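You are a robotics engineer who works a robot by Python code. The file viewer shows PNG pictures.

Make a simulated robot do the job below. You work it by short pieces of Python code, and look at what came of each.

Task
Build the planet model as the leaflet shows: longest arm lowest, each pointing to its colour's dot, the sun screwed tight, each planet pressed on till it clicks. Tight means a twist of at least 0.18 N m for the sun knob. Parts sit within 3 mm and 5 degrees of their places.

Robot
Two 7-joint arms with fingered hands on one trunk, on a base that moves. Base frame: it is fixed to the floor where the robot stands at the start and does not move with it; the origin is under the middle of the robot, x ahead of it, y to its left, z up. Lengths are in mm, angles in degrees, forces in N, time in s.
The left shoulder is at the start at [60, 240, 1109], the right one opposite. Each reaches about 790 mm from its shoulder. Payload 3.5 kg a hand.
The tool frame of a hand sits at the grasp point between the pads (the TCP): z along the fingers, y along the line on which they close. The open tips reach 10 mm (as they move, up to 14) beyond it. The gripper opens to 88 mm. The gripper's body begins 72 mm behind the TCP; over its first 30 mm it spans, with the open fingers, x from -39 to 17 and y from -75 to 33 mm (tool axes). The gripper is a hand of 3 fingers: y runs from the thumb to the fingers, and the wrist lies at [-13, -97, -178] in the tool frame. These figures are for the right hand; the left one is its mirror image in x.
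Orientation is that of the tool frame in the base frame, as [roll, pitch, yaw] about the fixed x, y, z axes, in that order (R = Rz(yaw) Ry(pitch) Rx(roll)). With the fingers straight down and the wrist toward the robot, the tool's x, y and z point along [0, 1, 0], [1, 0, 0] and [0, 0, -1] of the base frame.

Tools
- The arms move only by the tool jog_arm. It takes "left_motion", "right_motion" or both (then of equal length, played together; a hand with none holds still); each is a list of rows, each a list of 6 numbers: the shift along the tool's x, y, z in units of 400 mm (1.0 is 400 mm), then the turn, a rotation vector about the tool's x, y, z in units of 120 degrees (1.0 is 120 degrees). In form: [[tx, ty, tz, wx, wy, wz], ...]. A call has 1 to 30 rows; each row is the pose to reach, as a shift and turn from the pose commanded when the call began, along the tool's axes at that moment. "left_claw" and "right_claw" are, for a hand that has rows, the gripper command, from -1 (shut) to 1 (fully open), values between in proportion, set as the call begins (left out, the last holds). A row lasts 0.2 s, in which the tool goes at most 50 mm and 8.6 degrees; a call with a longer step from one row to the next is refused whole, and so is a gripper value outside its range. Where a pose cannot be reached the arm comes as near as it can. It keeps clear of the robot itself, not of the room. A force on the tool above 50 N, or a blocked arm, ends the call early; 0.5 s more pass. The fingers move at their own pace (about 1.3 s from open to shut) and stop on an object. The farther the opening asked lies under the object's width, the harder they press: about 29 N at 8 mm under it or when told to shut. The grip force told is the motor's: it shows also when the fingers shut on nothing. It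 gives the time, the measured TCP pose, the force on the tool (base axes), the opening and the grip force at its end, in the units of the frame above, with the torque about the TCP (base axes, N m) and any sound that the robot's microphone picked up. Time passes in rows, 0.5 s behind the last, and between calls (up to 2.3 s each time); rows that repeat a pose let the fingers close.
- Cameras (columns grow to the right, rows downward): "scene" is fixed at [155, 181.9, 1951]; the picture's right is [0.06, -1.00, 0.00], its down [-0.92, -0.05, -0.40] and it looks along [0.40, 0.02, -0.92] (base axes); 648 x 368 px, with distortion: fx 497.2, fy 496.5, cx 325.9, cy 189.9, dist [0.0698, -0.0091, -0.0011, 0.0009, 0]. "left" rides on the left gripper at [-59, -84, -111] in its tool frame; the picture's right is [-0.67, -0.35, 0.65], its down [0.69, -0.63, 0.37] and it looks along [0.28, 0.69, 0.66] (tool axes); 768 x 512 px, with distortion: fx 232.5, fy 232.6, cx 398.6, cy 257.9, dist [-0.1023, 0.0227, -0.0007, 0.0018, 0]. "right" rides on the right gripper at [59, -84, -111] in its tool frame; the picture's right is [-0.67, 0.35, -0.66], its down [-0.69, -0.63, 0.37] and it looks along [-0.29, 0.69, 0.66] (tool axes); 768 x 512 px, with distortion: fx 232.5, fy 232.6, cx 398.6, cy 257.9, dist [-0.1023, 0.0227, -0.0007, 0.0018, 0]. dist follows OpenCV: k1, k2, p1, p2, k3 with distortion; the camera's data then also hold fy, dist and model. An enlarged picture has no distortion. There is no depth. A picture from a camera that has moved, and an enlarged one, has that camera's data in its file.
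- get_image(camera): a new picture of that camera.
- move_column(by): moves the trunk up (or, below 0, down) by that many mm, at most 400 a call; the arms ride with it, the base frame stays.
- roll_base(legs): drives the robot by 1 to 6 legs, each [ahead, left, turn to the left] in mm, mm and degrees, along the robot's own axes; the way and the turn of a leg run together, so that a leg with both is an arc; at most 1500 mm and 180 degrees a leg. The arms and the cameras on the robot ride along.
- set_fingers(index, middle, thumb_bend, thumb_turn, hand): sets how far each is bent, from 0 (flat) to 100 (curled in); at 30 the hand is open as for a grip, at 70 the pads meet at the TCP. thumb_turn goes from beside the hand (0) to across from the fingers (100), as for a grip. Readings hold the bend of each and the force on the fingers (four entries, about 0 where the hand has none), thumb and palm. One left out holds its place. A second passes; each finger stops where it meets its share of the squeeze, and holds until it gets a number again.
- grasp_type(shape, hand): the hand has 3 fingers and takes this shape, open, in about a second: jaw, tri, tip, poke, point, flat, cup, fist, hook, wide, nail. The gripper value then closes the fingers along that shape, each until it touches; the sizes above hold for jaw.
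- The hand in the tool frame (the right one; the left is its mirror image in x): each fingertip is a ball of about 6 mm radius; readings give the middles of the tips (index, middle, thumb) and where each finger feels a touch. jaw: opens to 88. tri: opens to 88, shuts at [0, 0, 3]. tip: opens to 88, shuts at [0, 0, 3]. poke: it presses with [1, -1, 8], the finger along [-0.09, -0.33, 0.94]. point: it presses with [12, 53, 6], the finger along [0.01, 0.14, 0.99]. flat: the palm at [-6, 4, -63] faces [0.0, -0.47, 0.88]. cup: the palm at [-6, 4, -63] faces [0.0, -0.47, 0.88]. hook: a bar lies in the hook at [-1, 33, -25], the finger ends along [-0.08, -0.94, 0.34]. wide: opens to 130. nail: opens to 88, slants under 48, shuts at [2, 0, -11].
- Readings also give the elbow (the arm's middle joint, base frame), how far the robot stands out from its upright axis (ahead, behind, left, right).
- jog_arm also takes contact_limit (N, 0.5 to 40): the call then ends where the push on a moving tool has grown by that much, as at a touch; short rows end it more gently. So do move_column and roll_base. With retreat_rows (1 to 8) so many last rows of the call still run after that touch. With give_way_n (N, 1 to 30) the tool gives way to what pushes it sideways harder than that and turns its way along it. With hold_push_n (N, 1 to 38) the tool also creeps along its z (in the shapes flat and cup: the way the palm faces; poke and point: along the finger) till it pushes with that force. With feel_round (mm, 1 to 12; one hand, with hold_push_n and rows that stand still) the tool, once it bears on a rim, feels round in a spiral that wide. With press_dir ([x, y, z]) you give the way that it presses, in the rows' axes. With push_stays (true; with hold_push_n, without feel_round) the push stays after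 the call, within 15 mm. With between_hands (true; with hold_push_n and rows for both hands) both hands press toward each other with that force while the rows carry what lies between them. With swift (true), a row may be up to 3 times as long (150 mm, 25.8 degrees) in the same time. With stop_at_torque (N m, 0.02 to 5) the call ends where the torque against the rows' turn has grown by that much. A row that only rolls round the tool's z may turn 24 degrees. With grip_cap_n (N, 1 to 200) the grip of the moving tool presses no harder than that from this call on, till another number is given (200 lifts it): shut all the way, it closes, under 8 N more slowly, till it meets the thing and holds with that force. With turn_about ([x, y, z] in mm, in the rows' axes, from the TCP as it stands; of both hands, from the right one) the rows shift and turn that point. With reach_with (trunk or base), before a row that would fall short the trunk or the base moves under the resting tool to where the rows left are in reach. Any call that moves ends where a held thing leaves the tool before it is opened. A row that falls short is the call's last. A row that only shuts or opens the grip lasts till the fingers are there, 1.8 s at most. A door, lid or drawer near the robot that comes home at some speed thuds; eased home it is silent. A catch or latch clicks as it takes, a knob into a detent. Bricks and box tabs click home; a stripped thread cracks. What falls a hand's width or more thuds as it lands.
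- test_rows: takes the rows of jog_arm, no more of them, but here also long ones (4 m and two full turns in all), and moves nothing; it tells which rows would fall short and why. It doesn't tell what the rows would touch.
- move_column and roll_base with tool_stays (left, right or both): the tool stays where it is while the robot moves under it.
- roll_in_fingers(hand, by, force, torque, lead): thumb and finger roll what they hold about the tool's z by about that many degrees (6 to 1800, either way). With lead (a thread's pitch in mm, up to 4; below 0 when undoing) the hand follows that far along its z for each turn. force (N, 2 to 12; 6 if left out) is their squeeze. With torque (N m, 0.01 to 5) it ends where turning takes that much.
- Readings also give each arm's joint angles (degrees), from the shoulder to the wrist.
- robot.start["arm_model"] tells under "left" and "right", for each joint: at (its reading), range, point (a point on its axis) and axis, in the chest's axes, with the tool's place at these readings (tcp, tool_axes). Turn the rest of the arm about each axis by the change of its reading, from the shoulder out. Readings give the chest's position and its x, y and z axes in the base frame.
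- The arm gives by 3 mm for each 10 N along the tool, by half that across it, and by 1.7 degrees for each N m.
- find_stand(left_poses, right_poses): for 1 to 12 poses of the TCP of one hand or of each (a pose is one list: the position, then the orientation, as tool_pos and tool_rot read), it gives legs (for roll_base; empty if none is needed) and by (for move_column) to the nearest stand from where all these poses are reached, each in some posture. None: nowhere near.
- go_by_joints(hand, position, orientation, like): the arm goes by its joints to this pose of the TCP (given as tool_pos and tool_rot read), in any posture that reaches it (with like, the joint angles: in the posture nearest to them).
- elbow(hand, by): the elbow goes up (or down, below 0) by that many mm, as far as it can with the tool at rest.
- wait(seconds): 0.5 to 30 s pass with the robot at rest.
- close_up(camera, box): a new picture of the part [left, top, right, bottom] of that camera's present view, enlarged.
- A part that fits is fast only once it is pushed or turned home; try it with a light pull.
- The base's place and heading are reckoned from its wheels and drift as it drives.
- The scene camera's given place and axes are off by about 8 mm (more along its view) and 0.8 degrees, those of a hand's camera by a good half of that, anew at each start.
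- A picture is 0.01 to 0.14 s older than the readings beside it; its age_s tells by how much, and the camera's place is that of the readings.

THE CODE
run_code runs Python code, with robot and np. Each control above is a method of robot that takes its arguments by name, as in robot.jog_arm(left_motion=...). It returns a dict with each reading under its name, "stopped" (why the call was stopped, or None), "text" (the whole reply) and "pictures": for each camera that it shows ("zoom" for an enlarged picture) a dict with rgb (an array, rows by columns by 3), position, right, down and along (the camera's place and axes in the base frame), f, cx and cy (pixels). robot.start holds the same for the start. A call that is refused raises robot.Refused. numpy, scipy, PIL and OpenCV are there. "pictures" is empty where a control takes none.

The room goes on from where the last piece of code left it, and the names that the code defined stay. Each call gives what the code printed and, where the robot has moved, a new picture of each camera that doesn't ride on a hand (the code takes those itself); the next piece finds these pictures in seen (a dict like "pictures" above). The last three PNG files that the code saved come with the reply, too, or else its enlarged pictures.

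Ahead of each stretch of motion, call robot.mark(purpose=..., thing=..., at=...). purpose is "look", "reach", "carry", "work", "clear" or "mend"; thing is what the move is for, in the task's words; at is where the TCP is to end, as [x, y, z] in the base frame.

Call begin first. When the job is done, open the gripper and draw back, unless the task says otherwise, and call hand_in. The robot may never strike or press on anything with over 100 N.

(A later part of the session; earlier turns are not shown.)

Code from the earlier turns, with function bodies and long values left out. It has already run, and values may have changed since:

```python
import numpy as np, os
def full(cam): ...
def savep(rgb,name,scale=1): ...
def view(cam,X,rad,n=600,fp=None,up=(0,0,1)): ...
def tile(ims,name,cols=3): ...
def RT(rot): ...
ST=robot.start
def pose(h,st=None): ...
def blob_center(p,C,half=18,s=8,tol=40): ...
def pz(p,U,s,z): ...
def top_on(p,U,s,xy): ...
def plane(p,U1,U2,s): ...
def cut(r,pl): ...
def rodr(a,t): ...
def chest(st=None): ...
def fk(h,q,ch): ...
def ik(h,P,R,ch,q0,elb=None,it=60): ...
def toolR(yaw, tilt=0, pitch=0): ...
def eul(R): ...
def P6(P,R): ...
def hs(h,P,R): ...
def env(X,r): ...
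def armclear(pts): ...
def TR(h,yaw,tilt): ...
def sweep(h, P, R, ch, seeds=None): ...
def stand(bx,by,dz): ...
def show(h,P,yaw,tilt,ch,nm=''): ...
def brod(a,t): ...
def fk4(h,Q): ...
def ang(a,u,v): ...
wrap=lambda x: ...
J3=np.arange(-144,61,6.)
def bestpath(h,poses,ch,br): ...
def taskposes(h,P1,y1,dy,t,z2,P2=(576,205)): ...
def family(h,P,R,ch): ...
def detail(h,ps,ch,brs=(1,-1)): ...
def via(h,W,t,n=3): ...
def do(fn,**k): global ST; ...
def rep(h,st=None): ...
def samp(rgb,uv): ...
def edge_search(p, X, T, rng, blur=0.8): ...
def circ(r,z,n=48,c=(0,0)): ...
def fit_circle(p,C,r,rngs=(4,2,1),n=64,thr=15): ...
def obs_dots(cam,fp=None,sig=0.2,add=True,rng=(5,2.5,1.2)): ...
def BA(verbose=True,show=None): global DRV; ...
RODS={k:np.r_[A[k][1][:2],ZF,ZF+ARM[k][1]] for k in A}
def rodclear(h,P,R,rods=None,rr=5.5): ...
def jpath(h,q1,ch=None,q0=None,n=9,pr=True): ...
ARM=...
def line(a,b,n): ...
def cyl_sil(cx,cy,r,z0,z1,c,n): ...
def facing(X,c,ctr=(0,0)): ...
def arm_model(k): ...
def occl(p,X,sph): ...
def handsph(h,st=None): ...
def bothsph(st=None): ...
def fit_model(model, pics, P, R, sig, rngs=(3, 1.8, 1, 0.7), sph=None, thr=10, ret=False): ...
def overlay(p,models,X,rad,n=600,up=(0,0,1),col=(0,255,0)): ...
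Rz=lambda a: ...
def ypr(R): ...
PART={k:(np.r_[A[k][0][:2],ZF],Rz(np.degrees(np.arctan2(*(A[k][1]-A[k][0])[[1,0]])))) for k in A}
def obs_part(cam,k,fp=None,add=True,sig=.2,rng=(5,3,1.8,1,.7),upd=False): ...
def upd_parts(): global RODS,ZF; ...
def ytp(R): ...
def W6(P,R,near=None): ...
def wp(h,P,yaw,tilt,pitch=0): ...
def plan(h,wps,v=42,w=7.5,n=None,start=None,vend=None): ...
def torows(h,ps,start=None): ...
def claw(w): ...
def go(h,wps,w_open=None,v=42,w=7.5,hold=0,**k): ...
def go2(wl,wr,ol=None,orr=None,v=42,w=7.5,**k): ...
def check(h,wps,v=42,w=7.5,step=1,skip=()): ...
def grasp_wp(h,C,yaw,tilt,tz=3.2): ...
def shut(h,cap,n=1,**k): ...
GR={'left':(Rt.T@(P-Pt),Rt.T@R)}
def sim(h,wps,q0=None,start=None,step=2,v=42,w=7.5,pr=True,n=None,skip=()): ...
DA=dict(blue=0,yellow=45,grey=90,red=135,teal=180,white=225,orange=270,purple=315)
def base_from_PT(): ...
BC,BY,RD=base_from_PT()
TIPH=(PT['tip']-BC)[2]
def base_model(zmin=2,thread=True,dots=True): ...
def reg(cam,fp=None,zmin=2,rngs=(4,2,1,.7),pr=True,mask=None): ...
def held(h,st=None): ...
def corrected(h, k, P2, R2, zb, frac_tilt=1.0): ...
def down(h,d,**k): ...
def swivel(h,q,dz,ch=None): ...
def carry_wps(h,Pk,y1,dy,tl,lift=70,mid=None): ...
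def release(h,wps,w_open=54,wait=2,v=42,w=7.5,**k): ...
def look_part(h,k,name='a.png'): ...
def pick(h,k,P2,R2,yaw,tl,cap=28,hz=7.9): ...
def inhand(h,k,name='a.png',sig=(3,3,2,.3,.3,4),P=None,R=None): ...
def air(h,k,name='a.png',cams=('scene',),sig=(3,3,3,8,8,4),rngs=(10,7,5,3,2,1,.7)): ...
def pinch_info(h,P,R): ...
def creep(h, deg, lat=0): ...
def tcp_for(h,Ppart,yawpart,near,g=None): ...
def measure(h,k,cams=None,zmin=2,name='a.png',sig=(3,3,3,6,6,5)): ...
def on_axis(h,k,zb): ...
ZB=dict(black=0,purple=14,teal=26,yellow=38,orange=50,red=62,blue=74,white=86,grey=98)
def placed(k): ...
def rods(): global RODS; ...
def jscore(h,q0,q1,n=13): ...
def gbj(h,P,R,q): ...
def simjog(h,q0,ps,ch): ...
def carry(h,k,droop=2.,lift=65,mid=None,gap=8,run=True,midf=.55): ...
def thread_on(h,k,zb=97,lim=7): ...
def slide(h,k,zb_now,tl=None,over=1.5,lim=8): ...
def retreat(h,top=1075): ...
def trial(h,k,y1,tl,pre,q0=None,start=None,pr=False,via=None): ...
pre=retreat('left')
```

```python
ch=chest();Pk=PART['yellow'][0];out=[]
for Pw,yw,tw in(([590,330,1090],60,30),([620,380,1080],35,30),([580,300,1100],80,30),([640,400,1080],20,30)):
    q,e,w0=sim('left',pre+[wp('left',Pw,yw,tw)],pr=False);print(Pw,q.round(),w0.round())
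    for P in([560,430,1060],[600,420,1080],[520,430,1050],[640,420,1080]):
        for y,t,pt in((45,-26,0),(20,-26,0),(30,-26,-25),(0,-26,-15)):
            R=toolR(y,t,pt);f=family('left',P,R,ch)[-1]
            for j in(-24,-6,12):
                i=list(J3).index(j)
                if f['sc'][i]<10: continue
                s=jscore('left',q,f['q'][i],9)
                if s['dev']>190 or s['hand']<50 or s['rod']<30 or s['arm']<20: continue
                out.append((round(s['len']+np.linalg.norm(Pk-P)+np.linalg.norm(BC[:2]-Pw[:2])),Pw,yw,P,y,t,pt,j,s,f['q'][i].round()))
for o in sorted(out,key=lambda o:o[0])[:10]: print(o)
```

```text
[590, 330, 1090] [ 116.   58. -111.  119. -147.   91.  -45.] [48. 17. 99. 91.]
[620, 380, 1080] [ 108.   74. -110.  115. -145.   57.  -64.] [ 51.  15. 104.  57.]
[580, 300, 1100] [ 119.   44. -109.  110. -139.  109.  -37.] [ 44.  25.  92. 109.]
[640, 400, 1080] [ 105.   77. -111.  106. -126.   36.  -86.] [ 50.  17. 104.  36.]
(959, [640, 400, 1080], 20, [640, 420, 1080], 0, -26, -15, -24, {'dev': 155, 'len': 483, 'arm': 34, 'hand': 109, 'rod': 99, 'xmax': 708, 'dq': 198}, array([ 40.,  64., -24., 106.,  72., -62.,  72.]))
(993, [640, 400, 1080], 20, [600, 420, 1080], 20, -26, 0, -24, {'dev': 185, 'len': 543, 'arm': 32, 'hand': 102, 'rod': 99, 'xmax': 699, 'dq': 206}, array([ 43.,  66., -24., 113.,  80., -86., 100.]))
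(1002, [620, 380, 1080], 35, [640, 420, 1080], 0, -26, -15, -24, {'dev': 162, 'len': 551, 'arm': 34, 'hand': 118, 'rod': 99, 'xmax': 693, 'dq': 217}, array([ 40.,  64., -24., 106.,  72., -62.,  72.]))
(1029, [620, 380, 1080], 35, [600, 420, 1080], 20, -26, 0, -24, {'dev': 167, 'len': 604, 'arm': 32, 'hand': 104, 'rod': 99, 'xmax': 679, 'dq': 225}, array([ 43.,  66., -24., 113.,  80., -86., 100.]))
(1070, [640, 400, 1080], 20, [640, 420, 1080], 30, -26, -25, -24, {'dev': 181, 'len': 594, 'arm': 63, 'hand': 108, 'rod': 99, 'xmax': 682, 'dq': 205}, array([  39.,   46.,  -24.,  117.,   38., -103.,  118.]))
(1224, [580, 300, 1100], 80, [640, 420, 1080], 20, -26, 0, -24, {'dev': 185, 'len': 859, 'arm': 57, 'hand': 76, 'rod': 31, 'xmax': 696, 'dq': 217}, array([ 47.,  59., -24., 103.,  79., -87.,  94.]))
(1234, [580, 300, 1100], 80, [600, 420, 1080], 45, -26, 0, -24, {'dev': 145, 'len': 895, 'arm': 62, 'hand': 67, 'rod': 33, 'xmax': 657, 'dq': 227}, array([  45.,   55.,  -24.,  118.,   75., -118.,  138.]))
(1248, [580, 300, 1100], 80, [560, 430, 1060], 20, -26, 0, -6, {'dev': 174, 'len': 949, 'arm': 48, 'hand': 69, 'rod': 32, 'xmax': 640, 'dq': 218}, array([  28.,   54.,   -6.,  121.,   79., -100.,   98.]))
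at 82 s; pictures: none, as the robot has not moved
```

```python
Pw=[650,400,1075];q,e,w0=sim('left',pre+[wp('left',Pw,18,30)],pr=False);print(q.round(),w0.round())
for P,y,t,pt in(([640,420,1080],0,-26,-15),([600,420,1050],10,-26,-30),([620,420,1040],0,-20,-30)):
    R=toolR(y,t,pt);f=family('left',P,R,ch)[-1]
    for j in(-24,-6,12):
        q1=f['q'][list(J3).index(j)];print(P,j,q1.round(),jscore('left',q,q1,9))
        trial('left','yellow',45,26,[],q1,(np.array(P,float),R))
```

```text
[ 105.   75. -111.  103. -121.   32.  -91.] [ 52.  17. 106.  32.]
[640, 420, 1080] -24 [ 40.  64. -24. 106.  72. -62.  72.] {'dev': 163, 'len': 471, 'arm': 34, 'hand': 112, 'rod': 99, 'xmax': 714, 'dq': 193}
yellow 45 26 reach [ -9.  -3. 134.  64.] carry [  1.  -1. 125.  77.] pick [ 11.  65. -38. 136.  36. -93. 147.] place [ 45.  36. -42. 106.  62. -77.  83.] {} {'teal': (29, 13)}
[640, 420, 1080] -6 [ 35.  47.  -6. 106.  71. -80.  65.] {'dev': 221, 'len': 618, 'arm': 68, 'hand': 91, 'rod': 99, 'xmax': 720, 'dq': 193}
yellow 45 26 reach [ 32.  -2. 134.  83.] carry [ 41.  -0. 125.  87.] pick [ -0.  50. -22. 135.  34. -96. 129.] place [ 38.  26. -30. 105.  61. -87.  76.] {} {'teal': (29, 13)}
[640, 420, 1080] 12 [  36.   24.   12.  106.   67. -101.   55.] {'dev': 312, 'len': 828, 'arm': 43, 'hand': 13, 'rod': 99, 'xmax': 719, 'dq': 189}
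yellow 45 26 reach [ 43.  -2. 134. 103.] carry [ 25.   0. 125.  99.] pick [ -6.  27.  -9. 135.  31. -98. 105.] place [ 32.   9. -15. 105.  56. -99.  64.] {} {'teal': (29, 13)}
[600, 420, 1050] -24 [ 25.  60. -24. 125.  30. -70. 107.] {'dev': 162, 'len': 436, 'arm': 31, 'hand': 115, 'rod': 99, 'xmax': 650, 'dq': 197}
yellow 45 26 reach [ 16.  -2. 221.  74.] carry [ 27.  -0. 125.  83.] pick [  3.  55. -27. 136.  35. -95. 135.] place [ 40.  30. -34. 106.  61. -83.  78.] {} {'teal': (29, 13)}
[600, 420, 1050] -6 [ 18.  37.  -6. 124.  33. -77.  81.] {'dev': 238, 'len': 616, 'arm': 68, 'hand': 115, 'rod': 99, 'xmax': 653, 'dq': 171}
yellow 45 26 reach [ 81.  -2. 221.  80.] carry [ 26.   0. 125.  99.] pick [ -6.  28.  -9. 135.  31. -98. 106.] place [ 32.  10. -16. 105.  56. -99.  65.] {} {'teal': (29, 13)}
[600, 420, 1050] 12 [ 20.   6.  12. 124.  34. -84.  50.] {'dev': 346, 'len': 895, 'arm': 34, 'hand': 54, 'rod': 99, 'xmax': 652, 'dq': 155}
yellow 45 26 reach [ 51.  -3. 221.  88.] carry [ 32.  -0. 125. 100.] pick [ -7.  -6.   8. 135.  23. -96.  69.] place [  29.   -8.   -1.  105.   48. -108.   51.] {} {'teal': (29, 13)}
[620, 420, 1040] -24 [ 27.  61. -24. 117.  35. -57.  87.] {'dev': 124, 'len': 417, 'arm': 31, 'hand': 115, 'rod': 99, 'xmax': 667, 'dq': 177}
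yellow 45 26 reach [ 17.  -2. 214.  60.] carry [ 28.  -0. 125.  84.] pick [  2.  55. -26. 136.  35. -95. 135.] place [ 40.  29. -33. 106.  61. -84.  78.] {} {'teal': (29, 13)}
[620, 420, 1040] -6 [ 21.  40.  -6. 117.  42. -67.  64.] {'dev': 185, 'len': 592, 'arm': 68, 'hand': 115, 'rod': 99, 'xmax': 676, 'dq': 163}
yellow 45 26 reach [ 80.  -2. 214.  71.] carry [ 26.   0. 125.  98.] pick [ -6.  30. -10. 135.  31. -98. 108.] place [ 32.  11. -16. 105.  56. -98.  66.] {} {'teal': (29, 13)}
[620, 420, 1040] 12 [ 22.  13.  12. 117.  44. -80.  39.] {'dev': 269, 'len': 850, 'arm': 36, 'hand': 59, 'rod': 99, 'xmax': 680, 'dq': 165}
yellow 45 26 reach [ 44.  -2. 214.  83.] carry [ 32.  -0. 125. 100.] pick [ -7.  -3.   6. 135.  24. -96.  73.] place [  29.   -8.   -1.  105.   48. -108.   51.] {} {'teal': (29, 13)}
at 82 s; pictures: none, as the robot has not moved
```

```python
robot.mark(purpose='clear',thing='teal arm',at=Pw)
wl=pre+[wp('left',Pw,18,30)];sim('left',wl,step=40)
r=release('left',wl,w_open=52);rep('left')
ch=chest();q=np.array(ST['left_joint angles'])
P=[620,420,1045];R=toolR(0,-20,-30);q1=family('left',P,R,ch)[-1]['q'][list(J3).index(-12)];s=jscore('left',q,q1);print(s)
fs=full('scene')
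for k in('purple','teal','yellow','orange'): obs_part('scene',k,fs,add=False,upd=k in('yellow','orange'))
rods()
savep(view('scene',BC+[0,0,40],170,700,up=(1,0,0))['rgb'],'n1.png')
if s['dev']<195 and s['rod']>30 and s['arm']>20:
    robot.mark(purpose='reach',thing='yellow arm',at=(PART['yellow'][0]+[0,0,11]).tolist())
    gbj('left',P,R,q1)
```

```text
[572. 206. 960.] 124 [ 102.    4. -111.   52. -124.  129.  -32.] [ 405.  289. 1238.] 126 27
   [ 650.  400. 1075.] 18 [ 105.   75. -111.  103. -121.   32.  -91.] [ 307.  613. 1333.] 68 36
19 rows; arm,joint,hand,J6 [ 52.  17. 106.  32.] {'purple': (39, 13), 'post': (9, 5)}
left t 88.8 pos [650.4, 397.9, 1072.3] rot [180.0, 30.0, 107.8] F [0.4, 1.0, 0.1] T [0.0, 0.02, -0.02] w 51.4 gf 0.1 ff [0.1, 0.0, 0.0, 0.0, 0.0, 0.1]
   tips [[-0.6, 32.3, 2.5], [6.9, -3.3, -39.0], [-0.2, -33.7, 2.4]] q [104.7, 75.1, -110.7, 103.4, -122.7, 33.0, -89.7] elbow [307.7, 616.5, 1332.3] chest [63.5, 163.6, 1219.6]
   extra {"left joints allow a turn about the tool's z of": [20.0, -140.0]}
{'dev': 155, 'len': 535, 'arm': 65, 'hand': 113, 'rod': 99, 'xmax': 672, 'dq': 163}
purple scene [578.57 203.9  924.53] -43.2 [(140, 58)] True
teal scene [573.18 203.76 936.53] -177.5 [(160, 69)] True
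yellow scene [452.34 435.52 887.69] 100.1 [(187, 157)] True
orange scene [547.3  422.1  887.69] 3.6 [(191, 163)] True
left t 92.3 pos [620.1, 420.1, 1044.9] rot [150.0, 20.0, 90.0] F [0.1, 0.9, -0.8] T [-0.02, 0.01, 0.03] w 51.5 gf 0.1 ff [0.0, 0.0, 0.0, 0.1, 0.1, 0.0]
   tips [[-0.6, 32.3, 2.5], [6.9, -3.3, -39.0], [-0.2, -33.7, 2.4]] q [24.9, 55.0, -17.9, 118.5, 38.3, -61.3, 80.6] elbow [227.7, 634.1, 1058.8] chest [63.7, 163.7, 1218.6]
   asked [ 23.  48. -12. 117.  40. -64.  72.] [704.0, 251.0, 550.0, 481.0]
at 92 s; pictures: scene, n1.png
```

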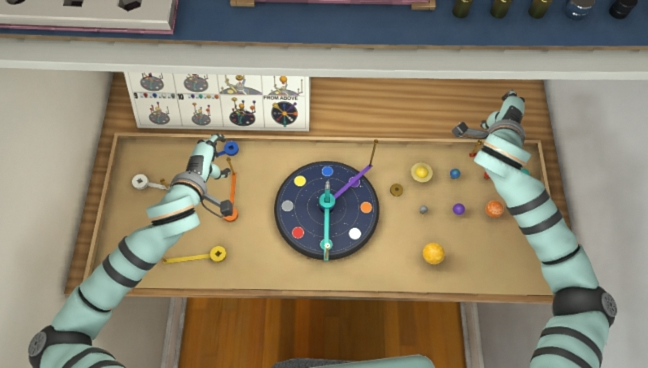

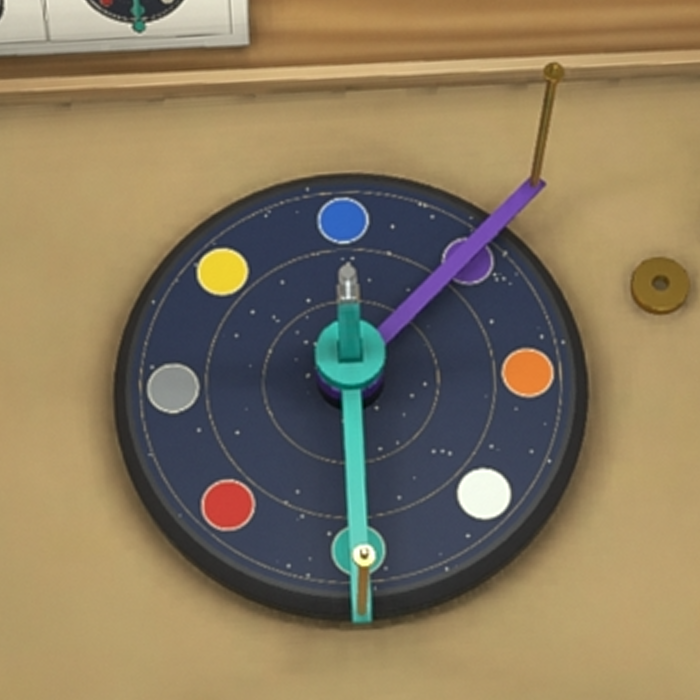

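```python
Pk=PART['yellow'][0];y1=42;tl=27
wl=[wp('left',[520,428,975],25,25,-10),wp('left',Pk+[8,0,58],y1-2,tl),wp('left',Pk+[0,0,36],y1,tl)]
q,e,w_=sim('left',wl,step=2)
q,e,w_=sim('left',[wp('left',Pk+[0,0,11],y1,tl)],q,e,step=30)
wc=[wp('left',Pk+[0,0,25],y1,tl),wp('left',Pk+[15,-3,60],y1-2,tl),wp('left',[535,350,1035],y1-28,tl-2),wp('left',[570,220,1066],y1-50,tl-3),wp('left',[573,204,1061],y1-52.6,tl-3)]
q,e,w_=sim('left',wc,q,e,step=2,skip=('yellow',))
```

```text
[ 614.  420. 1039.] 2 [ 24.  55. -18. 119.  39. -63.  82.] [ 222.  633. 1060.] 44 25
   [ 573.  423. 1009.] 12 [ 19.  53. -17. 125.  41. -77.  93.] [ 201.  631. 1044.] 46 19
   [531. 427. 982.] 22 [ 13.  51. -15. 131.  43. -88. 104.] [ 175.  627. 1028.] 48 13
   [490. 432. 963.] 33 [  7.  49. -13. 136.  47. -97. 114.] [ 146.  625. 1017.] 49 8
   [455. 436. 932.] 41 [ -1.  46. -14. 139.  42. -99. 120.] [ 108.  614. 1001.] 58 5
   [452. 436. 924.] 42 [ -2.  45. -14. 138.  39. -98. 120.] [103. 612. 999.] 60 6
10 rows; arm,joint,hand,J6 [ 44.   5. 216.  63.] {}
   [452. 436. 917.] 42 [ -3.  45. -15. 138.  38. -96. 120.] [100. 611. 999.] 61 6
   [452. 436. 899.] 42 [ -4.  45. -17. 135.  34. -92. 119.] [ 94. 609. 997.] 62 9
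3 rows; arm,joint,hand,J6 [ 61.   6. 269.  92.] {}
   [452. 436. 912.] 42 [ -3.  45. -16. 137.  37. -95. 119.] [ 98. 611. 998.] 61 7
   [487. 419. 979.] 35 [  10.   48.  -11.  137.   56. -105.  118.] [ 164.  618. 1014.] 56 7
   [ 522.  375. 1021.] 21 [  25.   48.  -14.  131.   69. -106.  109.] [ 232.  611. 1037.] 67 13
   [ 548.  313. 1049.] 7 [  38.   43.  -20.  123.   76. -106.  100.] [ 292.  580. 1054.] 88 21
   [ 566.  238. 1065.] -5 [  49.   35.  -26.  114.   78. -104.   92.] [ 340.  529. 1066.] 90 30
   [ 573.  204. 1061.] -11 [  51.   31.  -28.  109.   77. -101.   86.] [ 353.  504. 1066.] 89 35
11 rows; arm,joint,hand,J6 [ 56.   6. 123.  95.] {'post': (20, 15)}
at 92 s; pictures: none, as the robot has not moved
```

```python
y1=37
wl=[wp('left',[520,428,975],22,25,-10),wp('left',Pk+[8,0,56],y1-2,tl),wp('left',Pk+[0,0,36],y1,tl)]
sim('left',wl,step=40)
r=go('left',wl,w_open=52,v=36);rep('left')
P2,R2=look_part('left','yellow','n2.png')
if np.linalg.norm(P2-Pk)<5:
    r=pick('left','yellow',P2,R2,y1,tl,cap=22,hz=7.7)
    P3,R3=inhand('left','yellow',P=P2,R=R2,name='n3.png')
```

```text
[ 613.  420. 1039.] 2 [ 24.  55. -18. 119.  39. -63.  82.] [ 222.  634. 1060.] 44 25
   [452. 436. 924.] 37 [ -3.  49. -14. 138.  41. -91. 115.] [ 101.  626. 1013.] 46 6
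9 rows; arm,joint,hand,J6 [ 36.   6. 216.  63.] {}
left t 94.6 pos [452.6, 435.8, 925.2] rot [179.8, 27.0, 126.8] F [0.4, -0.8, 0.4] T [0.01, -0.01, 0.02] w 51.5 gf 0.1 ff [0.0, 0.0, 0.1, 0.1, 0.0, 0.0]
   tips [[-0.6, 32.3, 2.5], [6.9, -3.3, -39.0], [-0.2, -33.7, 2.4]] q [-2.8, 48.9, -13.5, 138.5, 41.3, -91.8, 115.4] elbow [98.4, 628.7, 1012.6] chest [63.7, 162.9, 1218.1]
   extra {"left joints allow a turn about the tool's z of": [320.0, -40.0]}
yellow [453.46 435.84 888.89] [100.61  -0.    -0.  ] [(85, 74), (61, 60)] [0.2  0.15 0.39] was [452.34 435.52 887.69]
left t 97.1 pos [451.7, 437.0, 897.9] rot [-179.7, 27.1, 127.2] F [-0.5, 0.6, -0.2] T [0.0, 0.01, -0.02] w 35.0 gf 0.0 ff [0.2, 0.0, 0.1, 0.1, 0.1, 0.0]
   tips [[0.2, 22.0, 3.1], [6.9, -3.3, -39.0], [0.0, -24.7, 1.6]] q [-4.6, 47.5, -15.7, 135.0, 35.7, -85.8, 113.2] elbow [90.7, 622.3, 1005.3] chest [63.5, 162.9, 1218.1]
   extra {'left_mean force': [0.07, 0.12, -0.04], 'left_touch': [[0.3, 16.9, 4.1], None, None], 'right_mean force': [-0.1, 0.03, -0.5], "left joints allow a turn about the tool's z of": [320.0, -60.0]}
yellow held [453.05 435.42 888.71] [100.26  -0.03  -0.07] [(96, 79), (65, 62)] mid in tool [-1.31  0.12  2.  ] sd [0.2  0.16 0.32 0.25 0.26 0.23]
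at 97 s; pictures: scene, n2.png, n3.png
```

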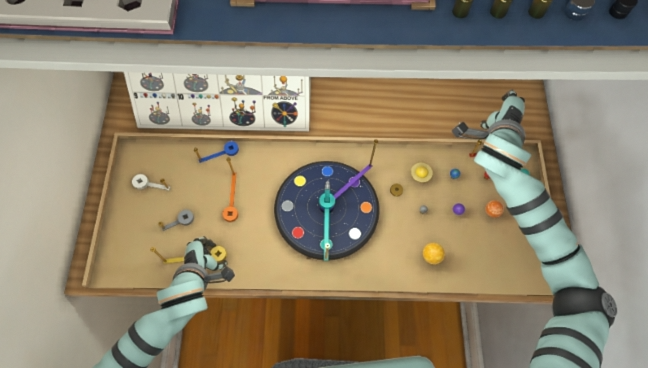

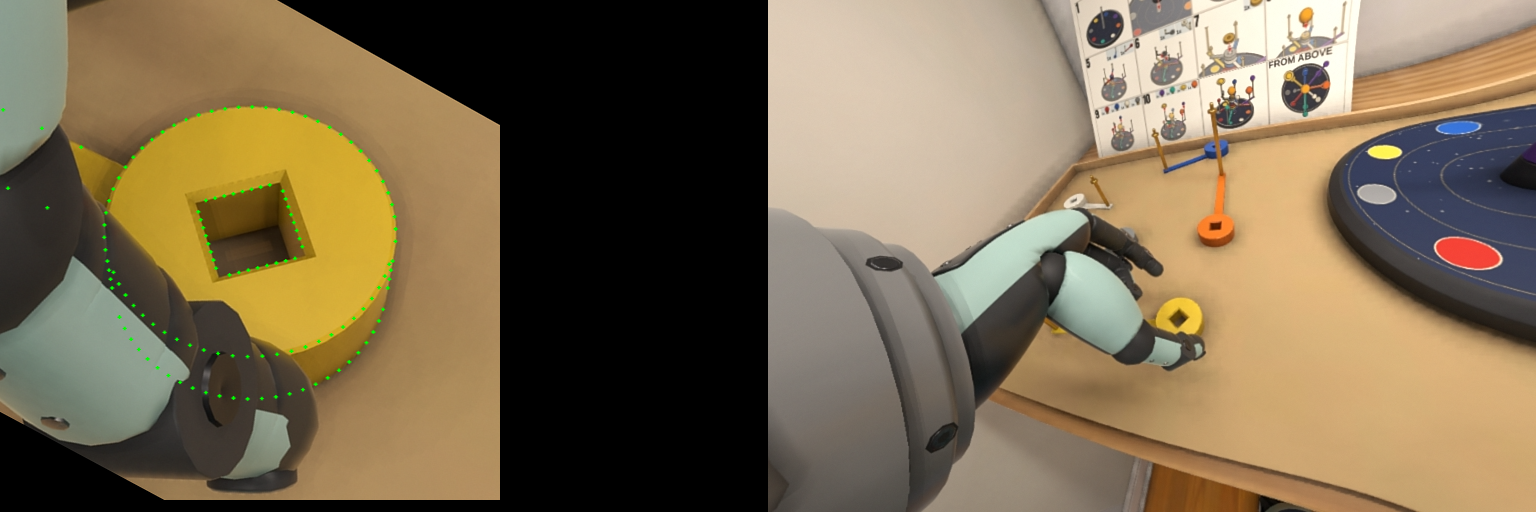

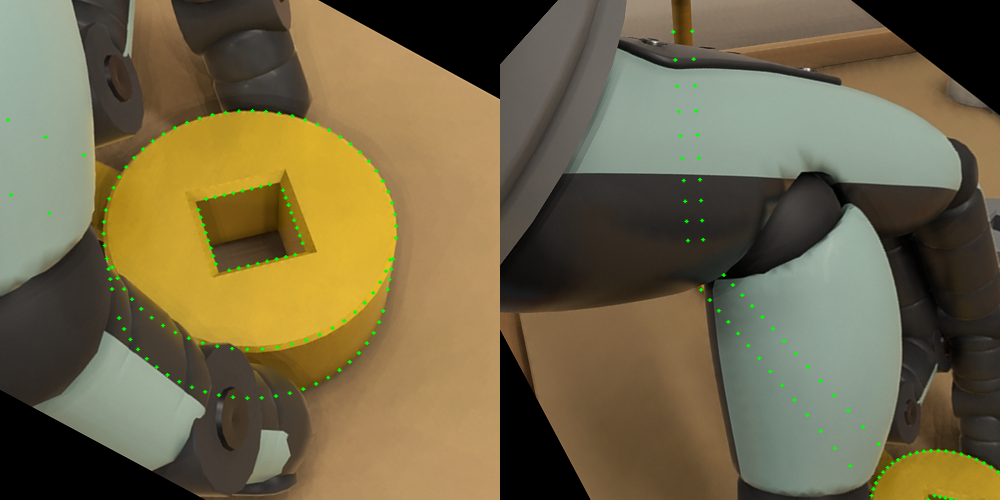

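```python
r=shut('left',28,n=2);rep('left')
def carry(h,k,droop=2.,lift=55,mid=None,gap=8,run=True,midf=.5,first=(0,0),dyaw=None):
    Pt,Rt=pose(h);P,R=held(h);a0=W6(Pt,Rt);dy=wrap(BY+DA.get(k,0)-ypr(R)[0])
    gp=creep(h,droop) if droop else GR[h]
    g=tcp_for(h,BC+[0,0,TIPH+gap],BY+DA.get(k,0),a0[3]+dy,gp)
    a=a0+[first[0],first[1],lift,0,0,0];m=a+(g-a)*midf;m[2]=g[2]-15
    if mid is not None: m[:3]=mid
    n=g+(a-g)*.07;n[2]=g[2]+5
    wps=[a0+[0,0,13,0,0,0],a+(g-a)*.04,m,n,g]
    q,e,w_=sim(h,wps,step=40,skip=(k,))
    if run and w_[0]>12 and w_[1]>3:
        robot.mark(purpose='carry',thing=k+' arm',at=(g[:3]-[0,0,TIPH+gap-ZB[k]]).tolist())
        r=go(h,wps,v=38,w=6.5);rep(h);GR[h]=gp;return True
    return False
if ST['left_finger forces'][0]>18:
    P3,R3=inhand('left','yellow',name=None)
    if carry('left','yellow',3,first=(18,0),mid=[535,345,1038]):
        P2,R2=measure('left','yellow',zmin=40,name='n4.png')
```

```text
left t 98.0 pos [451.8, 437.0, 897.8] rot [-179.7, 27.1, 127.2] F [0.3, -0.2, 1.0] T [-0.02, 0.01, 0.01] w 25.5 gf 12.6 ff [20.5, 0.1, 0.0, 0.1, 21.3, 0.1]
   tips [[-1.2, 18.4, 2.8], [6.8, -2.8, -44.3], [-0.4, -21.7, 2.2]] q [-4.6, 47.4, -15.7, 135.0, 35.6, -85.8, 113.2] elbow [90.7, 622.3, 1005.3] chest [63.5, 163.0, 1218.1]
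   extra {'left_mean force': [0.1, -0.11, 0.4], 'left_touch': [[-1.5, 16.8, 3.0], None, [-1.0, -17.9, 3.2]], 'right_mean force': [0.01, -0.03, -0.09], "left joints allow a turn about the tool's z of": [320.0, -60.0]}
yellow held [453.42 435.07 889.14] [100.31  -0.13  -0.17] [(91, 79), (63, 57)] mid in tool [-1.95  0.11  1.74] sd [0.2  0.16 0.31 0.25 0.26 0.23]
   [452. 437. 911.] 37 [ -4.  48. -14. 136.  39. -88. 114.] [  94.  623. 1011.] 49 8
   [ 573.  206. 1059.] -16 [ 52.  33. -28. 107.  82. -97.  79.] [ 354.  512. 1073.] 96 37
11 rows; arm,joint,hand,J6 [ 46.   6. 123.  88.] {'post': (17, 15)}
left t 101.4 pos [573.4, 207.0, 1059.1] rot [-179.2, 23.9, 74.6] F [0.9, 0.5, -0.7] T [-0.05, 0.0, 0.01] w 23.9 gf 28.1 ff [25.2, 0.0, 0.1, 0.1, 25.1, 0.1]
   tips [[0.8, 19.2, 2.7], [7.4, -1.5, -48.7], [-0.4, -21.7, 2.2]] q [52.4, 32.6, -28.6, 107.1, 81.6, -98.0, 79.6] elbow [355.5, 512.9, 1074.9] chest [63.7, 163.0, 1218.0]
   extra {'left_touch': [[0.7, 16.8, 3.5], None, [0.4, -17.1, 2.0]], "left joints allow a turn about the tool's z of": [130.0, -110.0]}
reg left d [-0.65  0.72  0.58] axis top d [-0.7   0.63  0.58] [ 0.01 -0.02 -0.04] [(136, 120)] [0.12 0.11 0.37]
reg scene d [-0.04  0.12 -0.01] axis top d [-0.04  0.12 -0.01] [ 0.01 -0.   -0.  ] [(123, 118)] [0.23 0.14 0.48]
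yellow offset from axis [0.91 1.3 ] bottom above base 137.9 yaw err 2.53 tilt [1.38 2.27] droop 2.62 [(84, 83), (65, 62), (70, 51), (89, 71)] sd [0.19 0.06 0.25 0.33 0.5  0.19]
   pinch height 7.71 lateral 0.3 mid [0.17 0.14 2.22]
at 101 s; pictures: scene, n4.png
```

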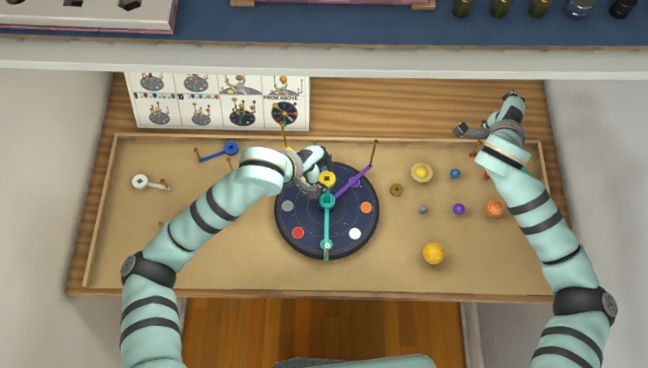

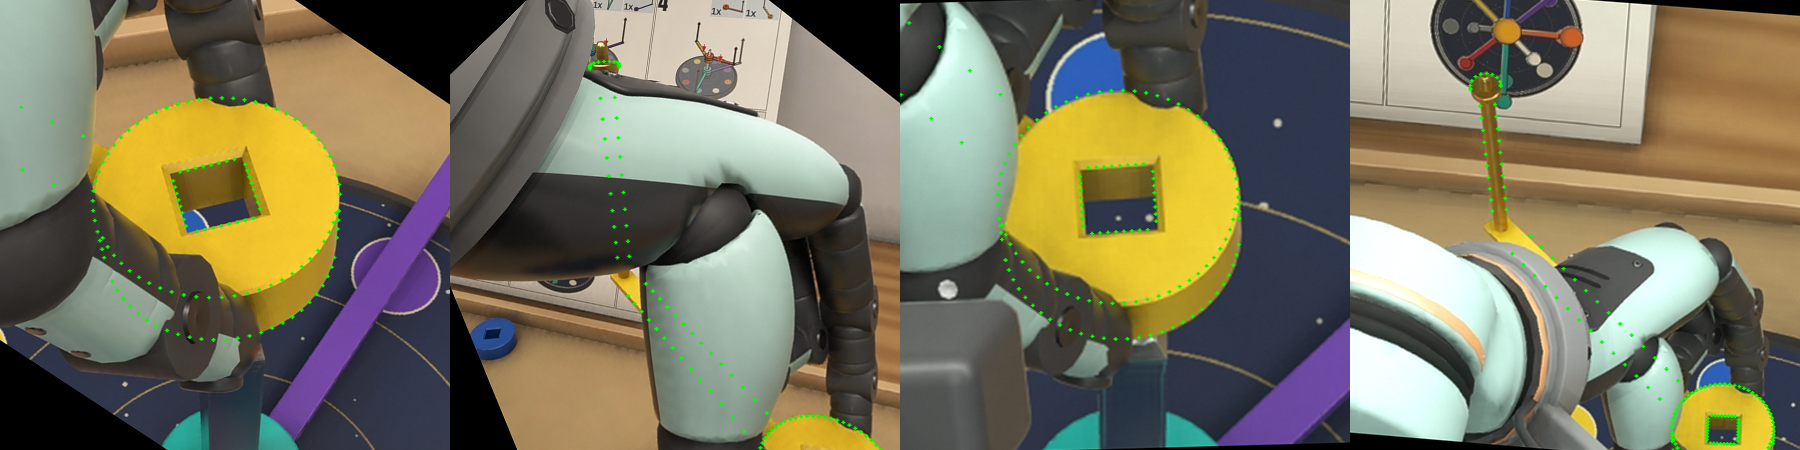

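```python
def seat(h,k,lim=7,over=1.3):
    w1=on_axis(h,k,TIPH+3.5);w2=on_axis(h,k,ZB[k]-over);R2={a:b for a,b in RODS.items() if a!=k}
    print(w2,rodclear(h,w2[:3],toolR(*w2[3:]),R2))
    z0=w2[2]+over
    r=go(h,[w1,w1-[0,0,4,0,0,0],w2],v=10,w=3.5,contact_limit=lim,give_way_n=2);rep(h)
    print('left to go',round(pose(h)[0][2]-z0,1));return pose(h)[0][2]-z0
def side(h,name,z=60):
    fp=full(h);tile([view(h,BC+[0,0,z],55,600,fp=fp),view('scene',BC+[0,0,z],60,600,up=(1,0,0))],name)
d=seat('left','yellow');side('left','n5.png',45)
```

```text
[572.32 205.38 957.94 -18.24 -21.38   0.03] {'teal': (29, 13), 'post': (7, 5)}
left t 106.3 pos [573.8, 204.2, 958.9] rot [179.7, 21.3, 71.6] F [-0.2, -1.9, 2.6] T [0.0, 0.03, 0.0] w 23.9 gf 27.7 ff [26.3, 0.0, 0.0, 0.0, 26.2, 0.0]
   tips [[0.8, 19.2, 2.7], [7.4, -1.5, -48.7], [0.7, -20.9, 2.4]] q [42.2, 29.1, -32.8, 102.8, 67.8, -85.0, 65.2] elbow [318.3, 508.9, 1023.1] chest [63.2, 162.6, 1218.1]
   extra {'left_touch': [[1.4, 16.4, 3.1], None, [1.6, -16.6, 1.4]], "left joints allow a turn about the tool's z of": [140.0, -70.0]}
left to go -0.3
at 106 s; pictures: scene, n5.png
```

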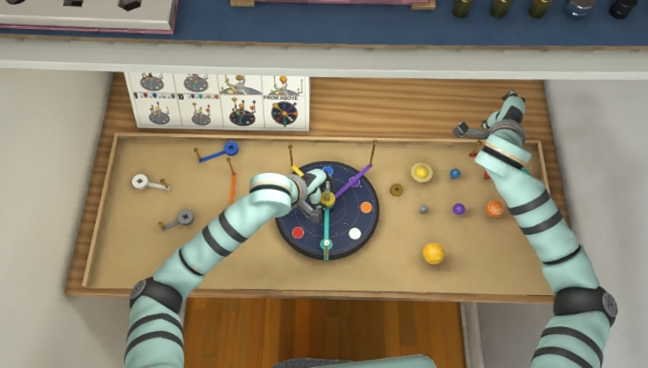

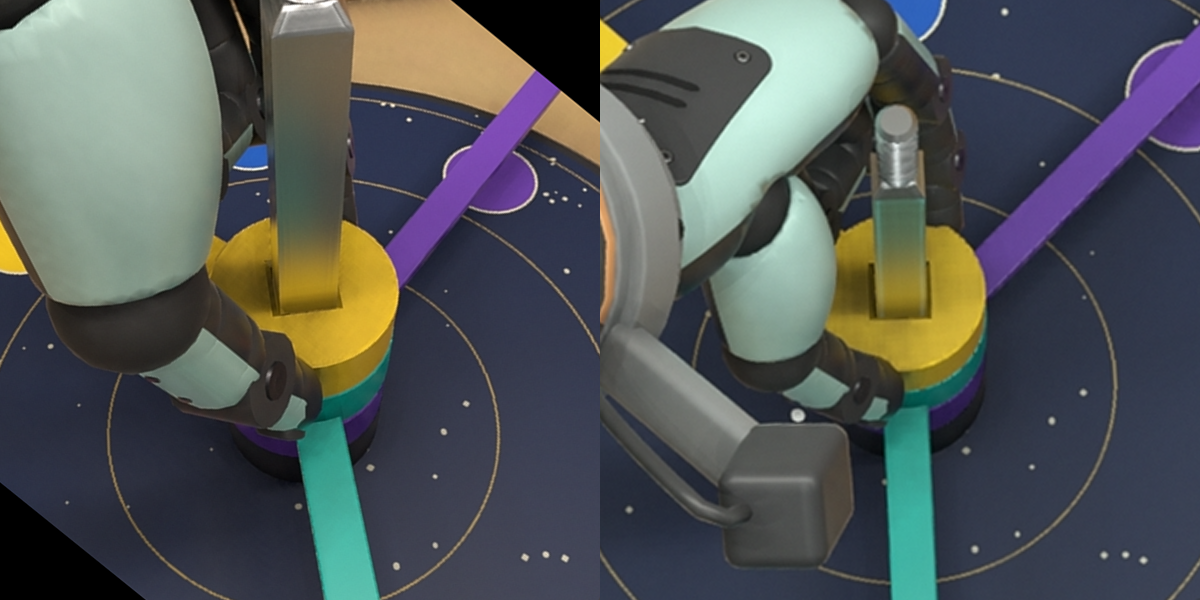

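```python
placed('yellow')
fs=full('scene');obs_part('scene','orange',fs,add=False,upd=True);rods()
pre=retreat('left',1068);Pk=PART['orange'][0]
for y1 in(40,50,60): trial('left','orange',y1,20,pre,via=[wp('left',[555,320,1070],y1-35,20)])
```

```text
orange scene [550.05 418.3  887.69] 6.3 [(69, 42)] False
orange 40 20 reach [ 50.  17. 113.  86.] carry [ 52.  19. 105.  88.] pick [ 24.  51. -33. 117.  45. -96. 125.] place [ 50.  29. -31.  86.  98. -88.  25.] {} {'yellow': (34, 2)}
orange 50 20 reach [ 57.  17. 113.  86.] carry [ 58.  19. 106.  83.] pick [  29.   52.  -40.  117.   49. -106.  143.] place [ 49.  31. -33.  93.  90. -83.  36.] {} {}
orange 60 20 reach [ 58.   2. 113.  86.] carry [ 69.   8. 108.  82.] pick [  34.   51.  -45.  116.   55. -118.  160.] place [ 47.  32. -34.  98.  80. -82.  50.] {} {}
at 106 s; pictures: 387_zoom.png
```

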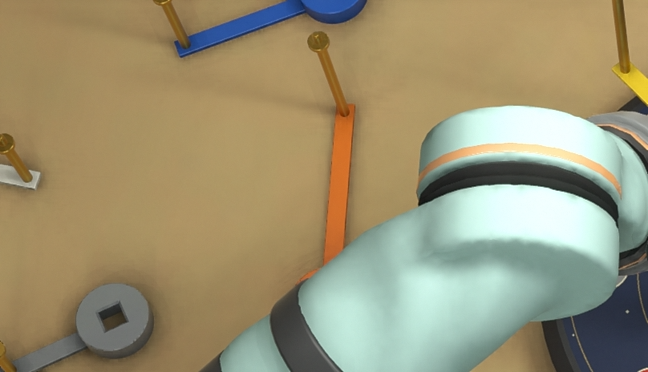

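```python
def pick(h,k,P2,R2,yaw,tl,cap=28,hz=7.7):
    g=grasp_wp(h,P2+[0,0,hz],yaw,tl)
    r=go(h,[g],v=12,w=3,contact_limit=4)
    if r['stopped']: rep(h);return False
    r=shut(h,cap,n=4);rep(h);PART[k]=(P2,R2);return min(r[h+'_finger forces'][0],r[h+'_finger forces'][4])>0.5*cap
def partclear(h,k,wps,v=38,w=6.5,sag=6):
    L,top=ARM.get(k,(0,12));t,Rg=GR[h];o={}
    ps=plan(h,wps,v/3,w/3)
    for P,R in ps:
        Pp=P+R@t;Rp=R@Rg;s=np.linspace(0,L+4,20);X=Pp+np.outer(s,Rp[:,0]);X[:,2]-=s*np.sin(np.radians(sag));r=np.full(20,6.);r[0]=17
        for a,b in RODS.items():
            if a==k: continue
            hd=np.hypot(X[:,0]-b[0],X[:,1]-b[1])-r-5;d=np.where(hd>0,np.hypot(hd,np.maximum(0,X[:,2]-b[3])),X[:,2]-b[3]).min();o[a]=min(o.get(a,999),d)
    return {a:round(d) for a,d in o.items() if d<40}
def carry(h,k,droop=2.,lift=60,gap=8,run=True,first=(0,0),mid=None,high=32):
    Pt,Rt=pose(h);P,R=held(h);a0=W6(Pt,Rt);dy=wrap(BY+DA.get(k,0)-ypr(R)[0])
    gp=creep(h,droop) if droop else GR[h]
    g=tcp_for(h,BC+[0,0,TIPH+gap],BY+DA.get(k,0),a0[3]+dy,gp)
    a=a0+[first[0],first[1],lift,0,0,0];m=a+(g-a)*.4;m[2]=g[2]+high-gap-6
    if mid is not None: m[:3]=mid
    n=g+(a-g)*.08;n[2]=g[2]+high-gap-6
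    wps=[a0+[0,0,13,0,0,0],a+(g-a)*.03,m,n,g]
    q,e,w_=sim(h,wps,step=40,skip=(k,));pc=partclear(h,k,wps);print('held part clear',pc)
    if run and w_[0]>12 and w_[1]>3 and min([99]+[v for a_,v in pc.items() if a_!='post'])>=7 and pc.get('post',99)>=4:
        robot.mark(purpose='carry',thing=k+' arm',at=(g[:3]-[0,0,TIPH+gap-ZB[k]]).tolist())
        r=go(h,wps,v=38,w=6.5);rep(h);GR[h]=gp;return True
    return False
y1=47;tl=20
robot.mark(purpose='clear',thing='yellow arm',at=pre[1][:3].tolist())
wl=pre+[wp('left',[555,320,1070],y1-35,20),wp('left',Pk+[0,-4,110],y1-2,tl),wp('left',Pk+[0,0,36],y1,tl)]
sim('left',wl,step=40)
def release_to(h,pre,rest,thing,at,w_open=52,**k):
    # let go and draw up, then flow on to the next part
    return release(h,pre+rest,w_open,**k)
r=release('left',wl,w_open=52);rep('left')
robot.mark(purpose='reach',thing='orange arm',at=(Pk+[0,0,11]).tolist())
P2,R2=look_part('left','orange','n6.png')
if np.linalg.norm(P2-Pk)<5 and pick('left','orange',P2,R2,y1,tl):
    P3,R3=inhand('left','orange',P=P2,R=R2,name=None)
    carry('left','orange',2.5,run=False)
```

```text
[575. 208. 972.] -18 [ 44.  30. -32. 103.  70. -86.  66.] [ 323.  508. 1032.] 58 41
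   [547. 422. 924.] 47 [  28.   52.  -35.  120.   52. -108.  138.] [ 240.  615. 1050.] 63 24
15 rows; arm,joint,hand,J6 [ 57.  17. 113.  86.] {'teal': (40, 13), 'post': (10, 5)}
left t 111.2 pos [546.4, 422.3, 921.9] rot [-179.7, 20.0, 137.3] F [-0.4, 0.1, -0.6] T [-0.02, 0.0, 0.04] w 52.8 gf 0.0 ff [0.0, 0.0, 0.1, 0.1, 0.0, 0.0]
   tips [[-0.2, 32.0, 2.7], [7.1, -3.2, -39.5], [0.0, -33.1, 3.0]] q [27.9, 51.4, -34.7, 120.3, 52.3, -109.0, 139.1] elbow [239.8, 616.9, 1050.7] chest [63.2, 163.7, 1219.3]
   extra {"left joints allow a turn about the tool's z of": [350.0, -30.0]}
orange [548.28 422.61 887.59] [ 3.51  0.   -0.  ] [(99, 78), (61, 48)] [0.14 0.19 0.35] was [547.3  422.1  887.69]
left t 114.9 pos [547.6, 423.6, 898.4] rot [179.9, 20.2, 136.7] F [-1.1, 0.7, -0.4] T [-0.01, 0.01, -0.03] w 23.2 gf 27.8 ff [26.4, 0.0, 0.0, 0.0, 26.8, 0.1]
   tips [[0.0, 19.4, 3.5], [6.9, -3.6, -47.7], [0.3, -21.2, 2.1]] q [26.2, 50.8, -36.7, 117.8, 46.7, -103.3, 136.9] elbow [232.1, 614.0, 1042.6] chest [63.2, 163.7, 1219.3]
   extra {'left_mean force': [0.02, -0.04, 0.07], 'left_touch': [[-0.1, 15.6, 3.3], None, [0.6, -17.5, 3.2]], 'right_mean force': [-0.06, -0.06, -0.15], "left joints allow a turn about the tool's z of": [350.0, -70.0]}
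orange held [548.26 422.78 888.82] [ 2.45  0.12 -0.12] [(90, 75), (58, 46)] mid in tool [-0.46 -0.15  1.85] sd [0.17 0.23 0.35 0.18 0.22 0.11]
   [548. 424. 912.] 47 [  27.   51.  -36.  119.   49. -105.  137.] [ 235.  615. 1046.] 63 25
   [ 574.  205. 1060.] -43 [ 56.  32. -27.  93. 102. -95.  44.] [ 368.  503. 1091.] 91 51
16 rows; arm,joint,hand,J6 [ 58.  18. 100.  95.] {'post': (19, 16)}
held part clear {'yellow': 6, 'post': 7}
at 115 s; pictures: scene, n6.png
```

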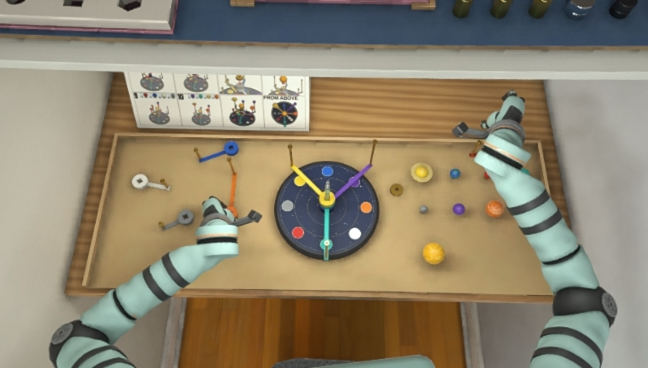

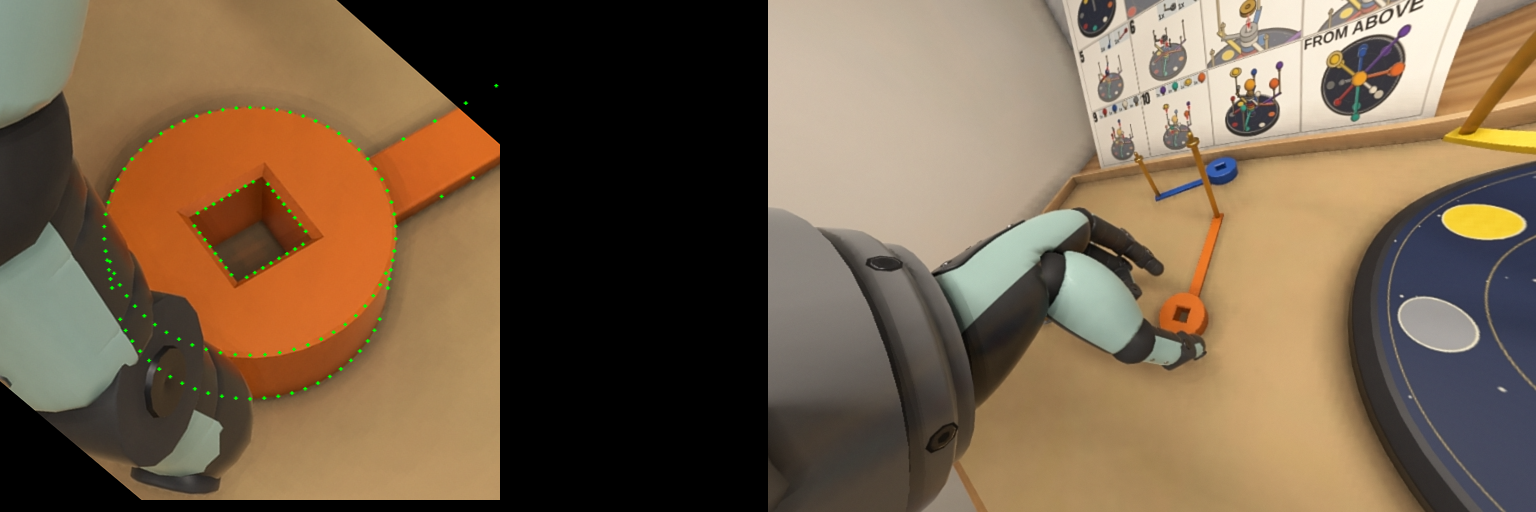

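```python
if carry('left','orange',2.5,high=46):
    P2,R2=measure('left','orange',zmin=52,name='n7.png')
```

```text
[548. 424. 912.] 47 [  27.   51.  -36.  119.   49. -105.  137.] [ 235.  615. 1046.] 63 25
   [ 574.  205. 1060.] -43 [ 56.  30. -26.  93. 101. -97.  44.] [ 367.  498. 1086.] 91 51
16 rows; arm,joint,hand,J6 [57. 18. 86. 97.] {'post': (19, 16)}
held part clear {'yellow': 18, 'post': 7}
left t 119.0 pos [575.1, 204.2, 1060.5] rot [179.9, 22.9, 46.7] F [-1.0, 0.4, -0.5] T [0.0, 0.0, 0.0] w 23.1 gf 27.8 ff [26.7, 0.1, 0.1, 0.0, 26.7, 0.1]
   tips [[0.0, 19.4, 3.5], [6.4, -2.6, -50.4], [0.8, -21.4, 1.7]] q [55.9, 30.6, -25.7, 93.6, 101.2, -97.5, 44.9] elbow [367.7, 500.2, 1088.3] chest [63.5, 163.4, 1219.7]
   extra {'left_touch': [[-0.3, 16.4, 3.7], None, [1.3, -18.2, 2.7]], "left joints allow a turn about the tool's z of": [90.0, -130.0]}
reg left d [-1.04 -0.18  1.25] axis top d [-1.12 -0.22  1.25] [ 0.   -0.04 -0.02] [(146, 113)] [0.12 0.11 0.36]
reg scene d [-0.04  0.09 -0.01] axis top d [-0.04  0.08 -0.01] [-0.02 -0.   -0.  ] [(150, 131)] [0.23 0.12 0.48]
orange offset from axis [ 1.97 -0.87] bottom above base 137.85 yaw err -0.95 tilt [-1.38 -0.11] droop 0.08 [(89, 76), (71, 50), (118, 93), (167, 127)] sd [0.08 0.05 0.12 0.16 0.17 0.09]
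   pinch height 8.45 lateral 1.0 mid [-0.73 -0.24  3.42]
at 119 s; pictures: scene, n7.png
```

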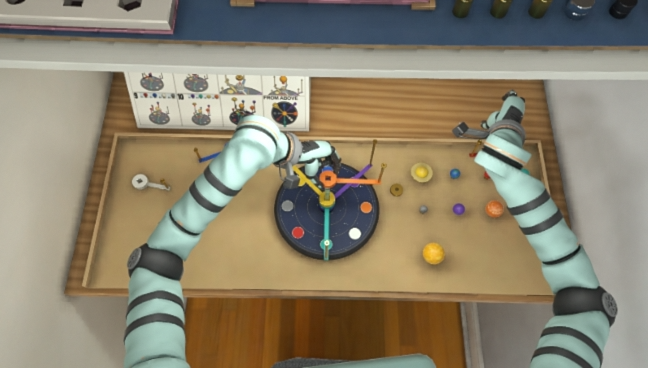

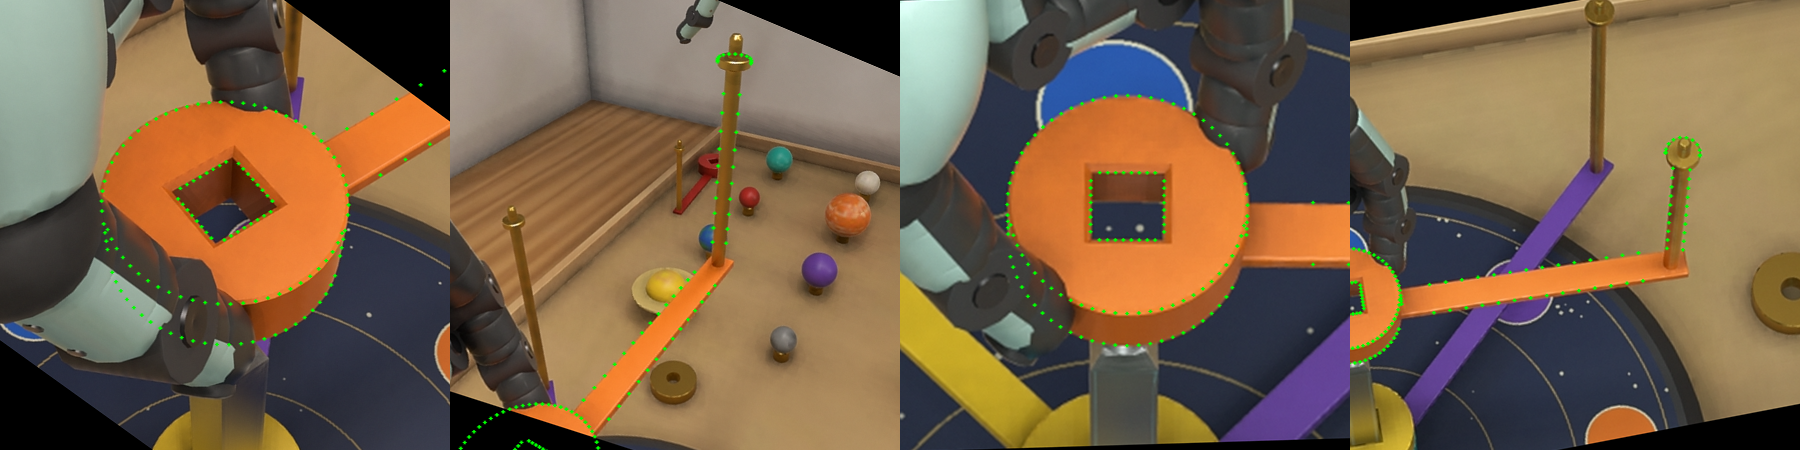

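```python
d=seat('left','orange');side('left','n8.png',55)
```

```text
[573.46 205.16 971.31 -41.93 -23.96   0.93] {'yellow': (37, 2), 'post': (10, 5)}
left t 123.3 pos [573.8, 204.2, 971.3] rot [-178.7, 23.9, 48.3] F [0.1, -1.6, 0.7] T [0.02, -0.03, -0.04] w 23.1 gf 28.6 ff [27.4, 0.1, 0.0, 0.0, 26.1, 0.0]
   tips [[0.0, 19.4, 3.5], [6.4, -2.6, -50.4], [-0.3, -21.3, 1.5]] q [47.0, 27.1, -27.5, 89.9, 92.7, -89.7, 35.1] elbow [338.4, 493.7, 1039.0] chest [63.5, 162.9, 1219.7]
   extra {'left_touch': [[0.0, 16.3, 3.3], None, [-0.3, -17.3, 2.3]], "left joints allow a turn about the tool's z of": [80.0, -130.0]}
left to go -1.3
at 123 s; pictures: scene, n8.png
```

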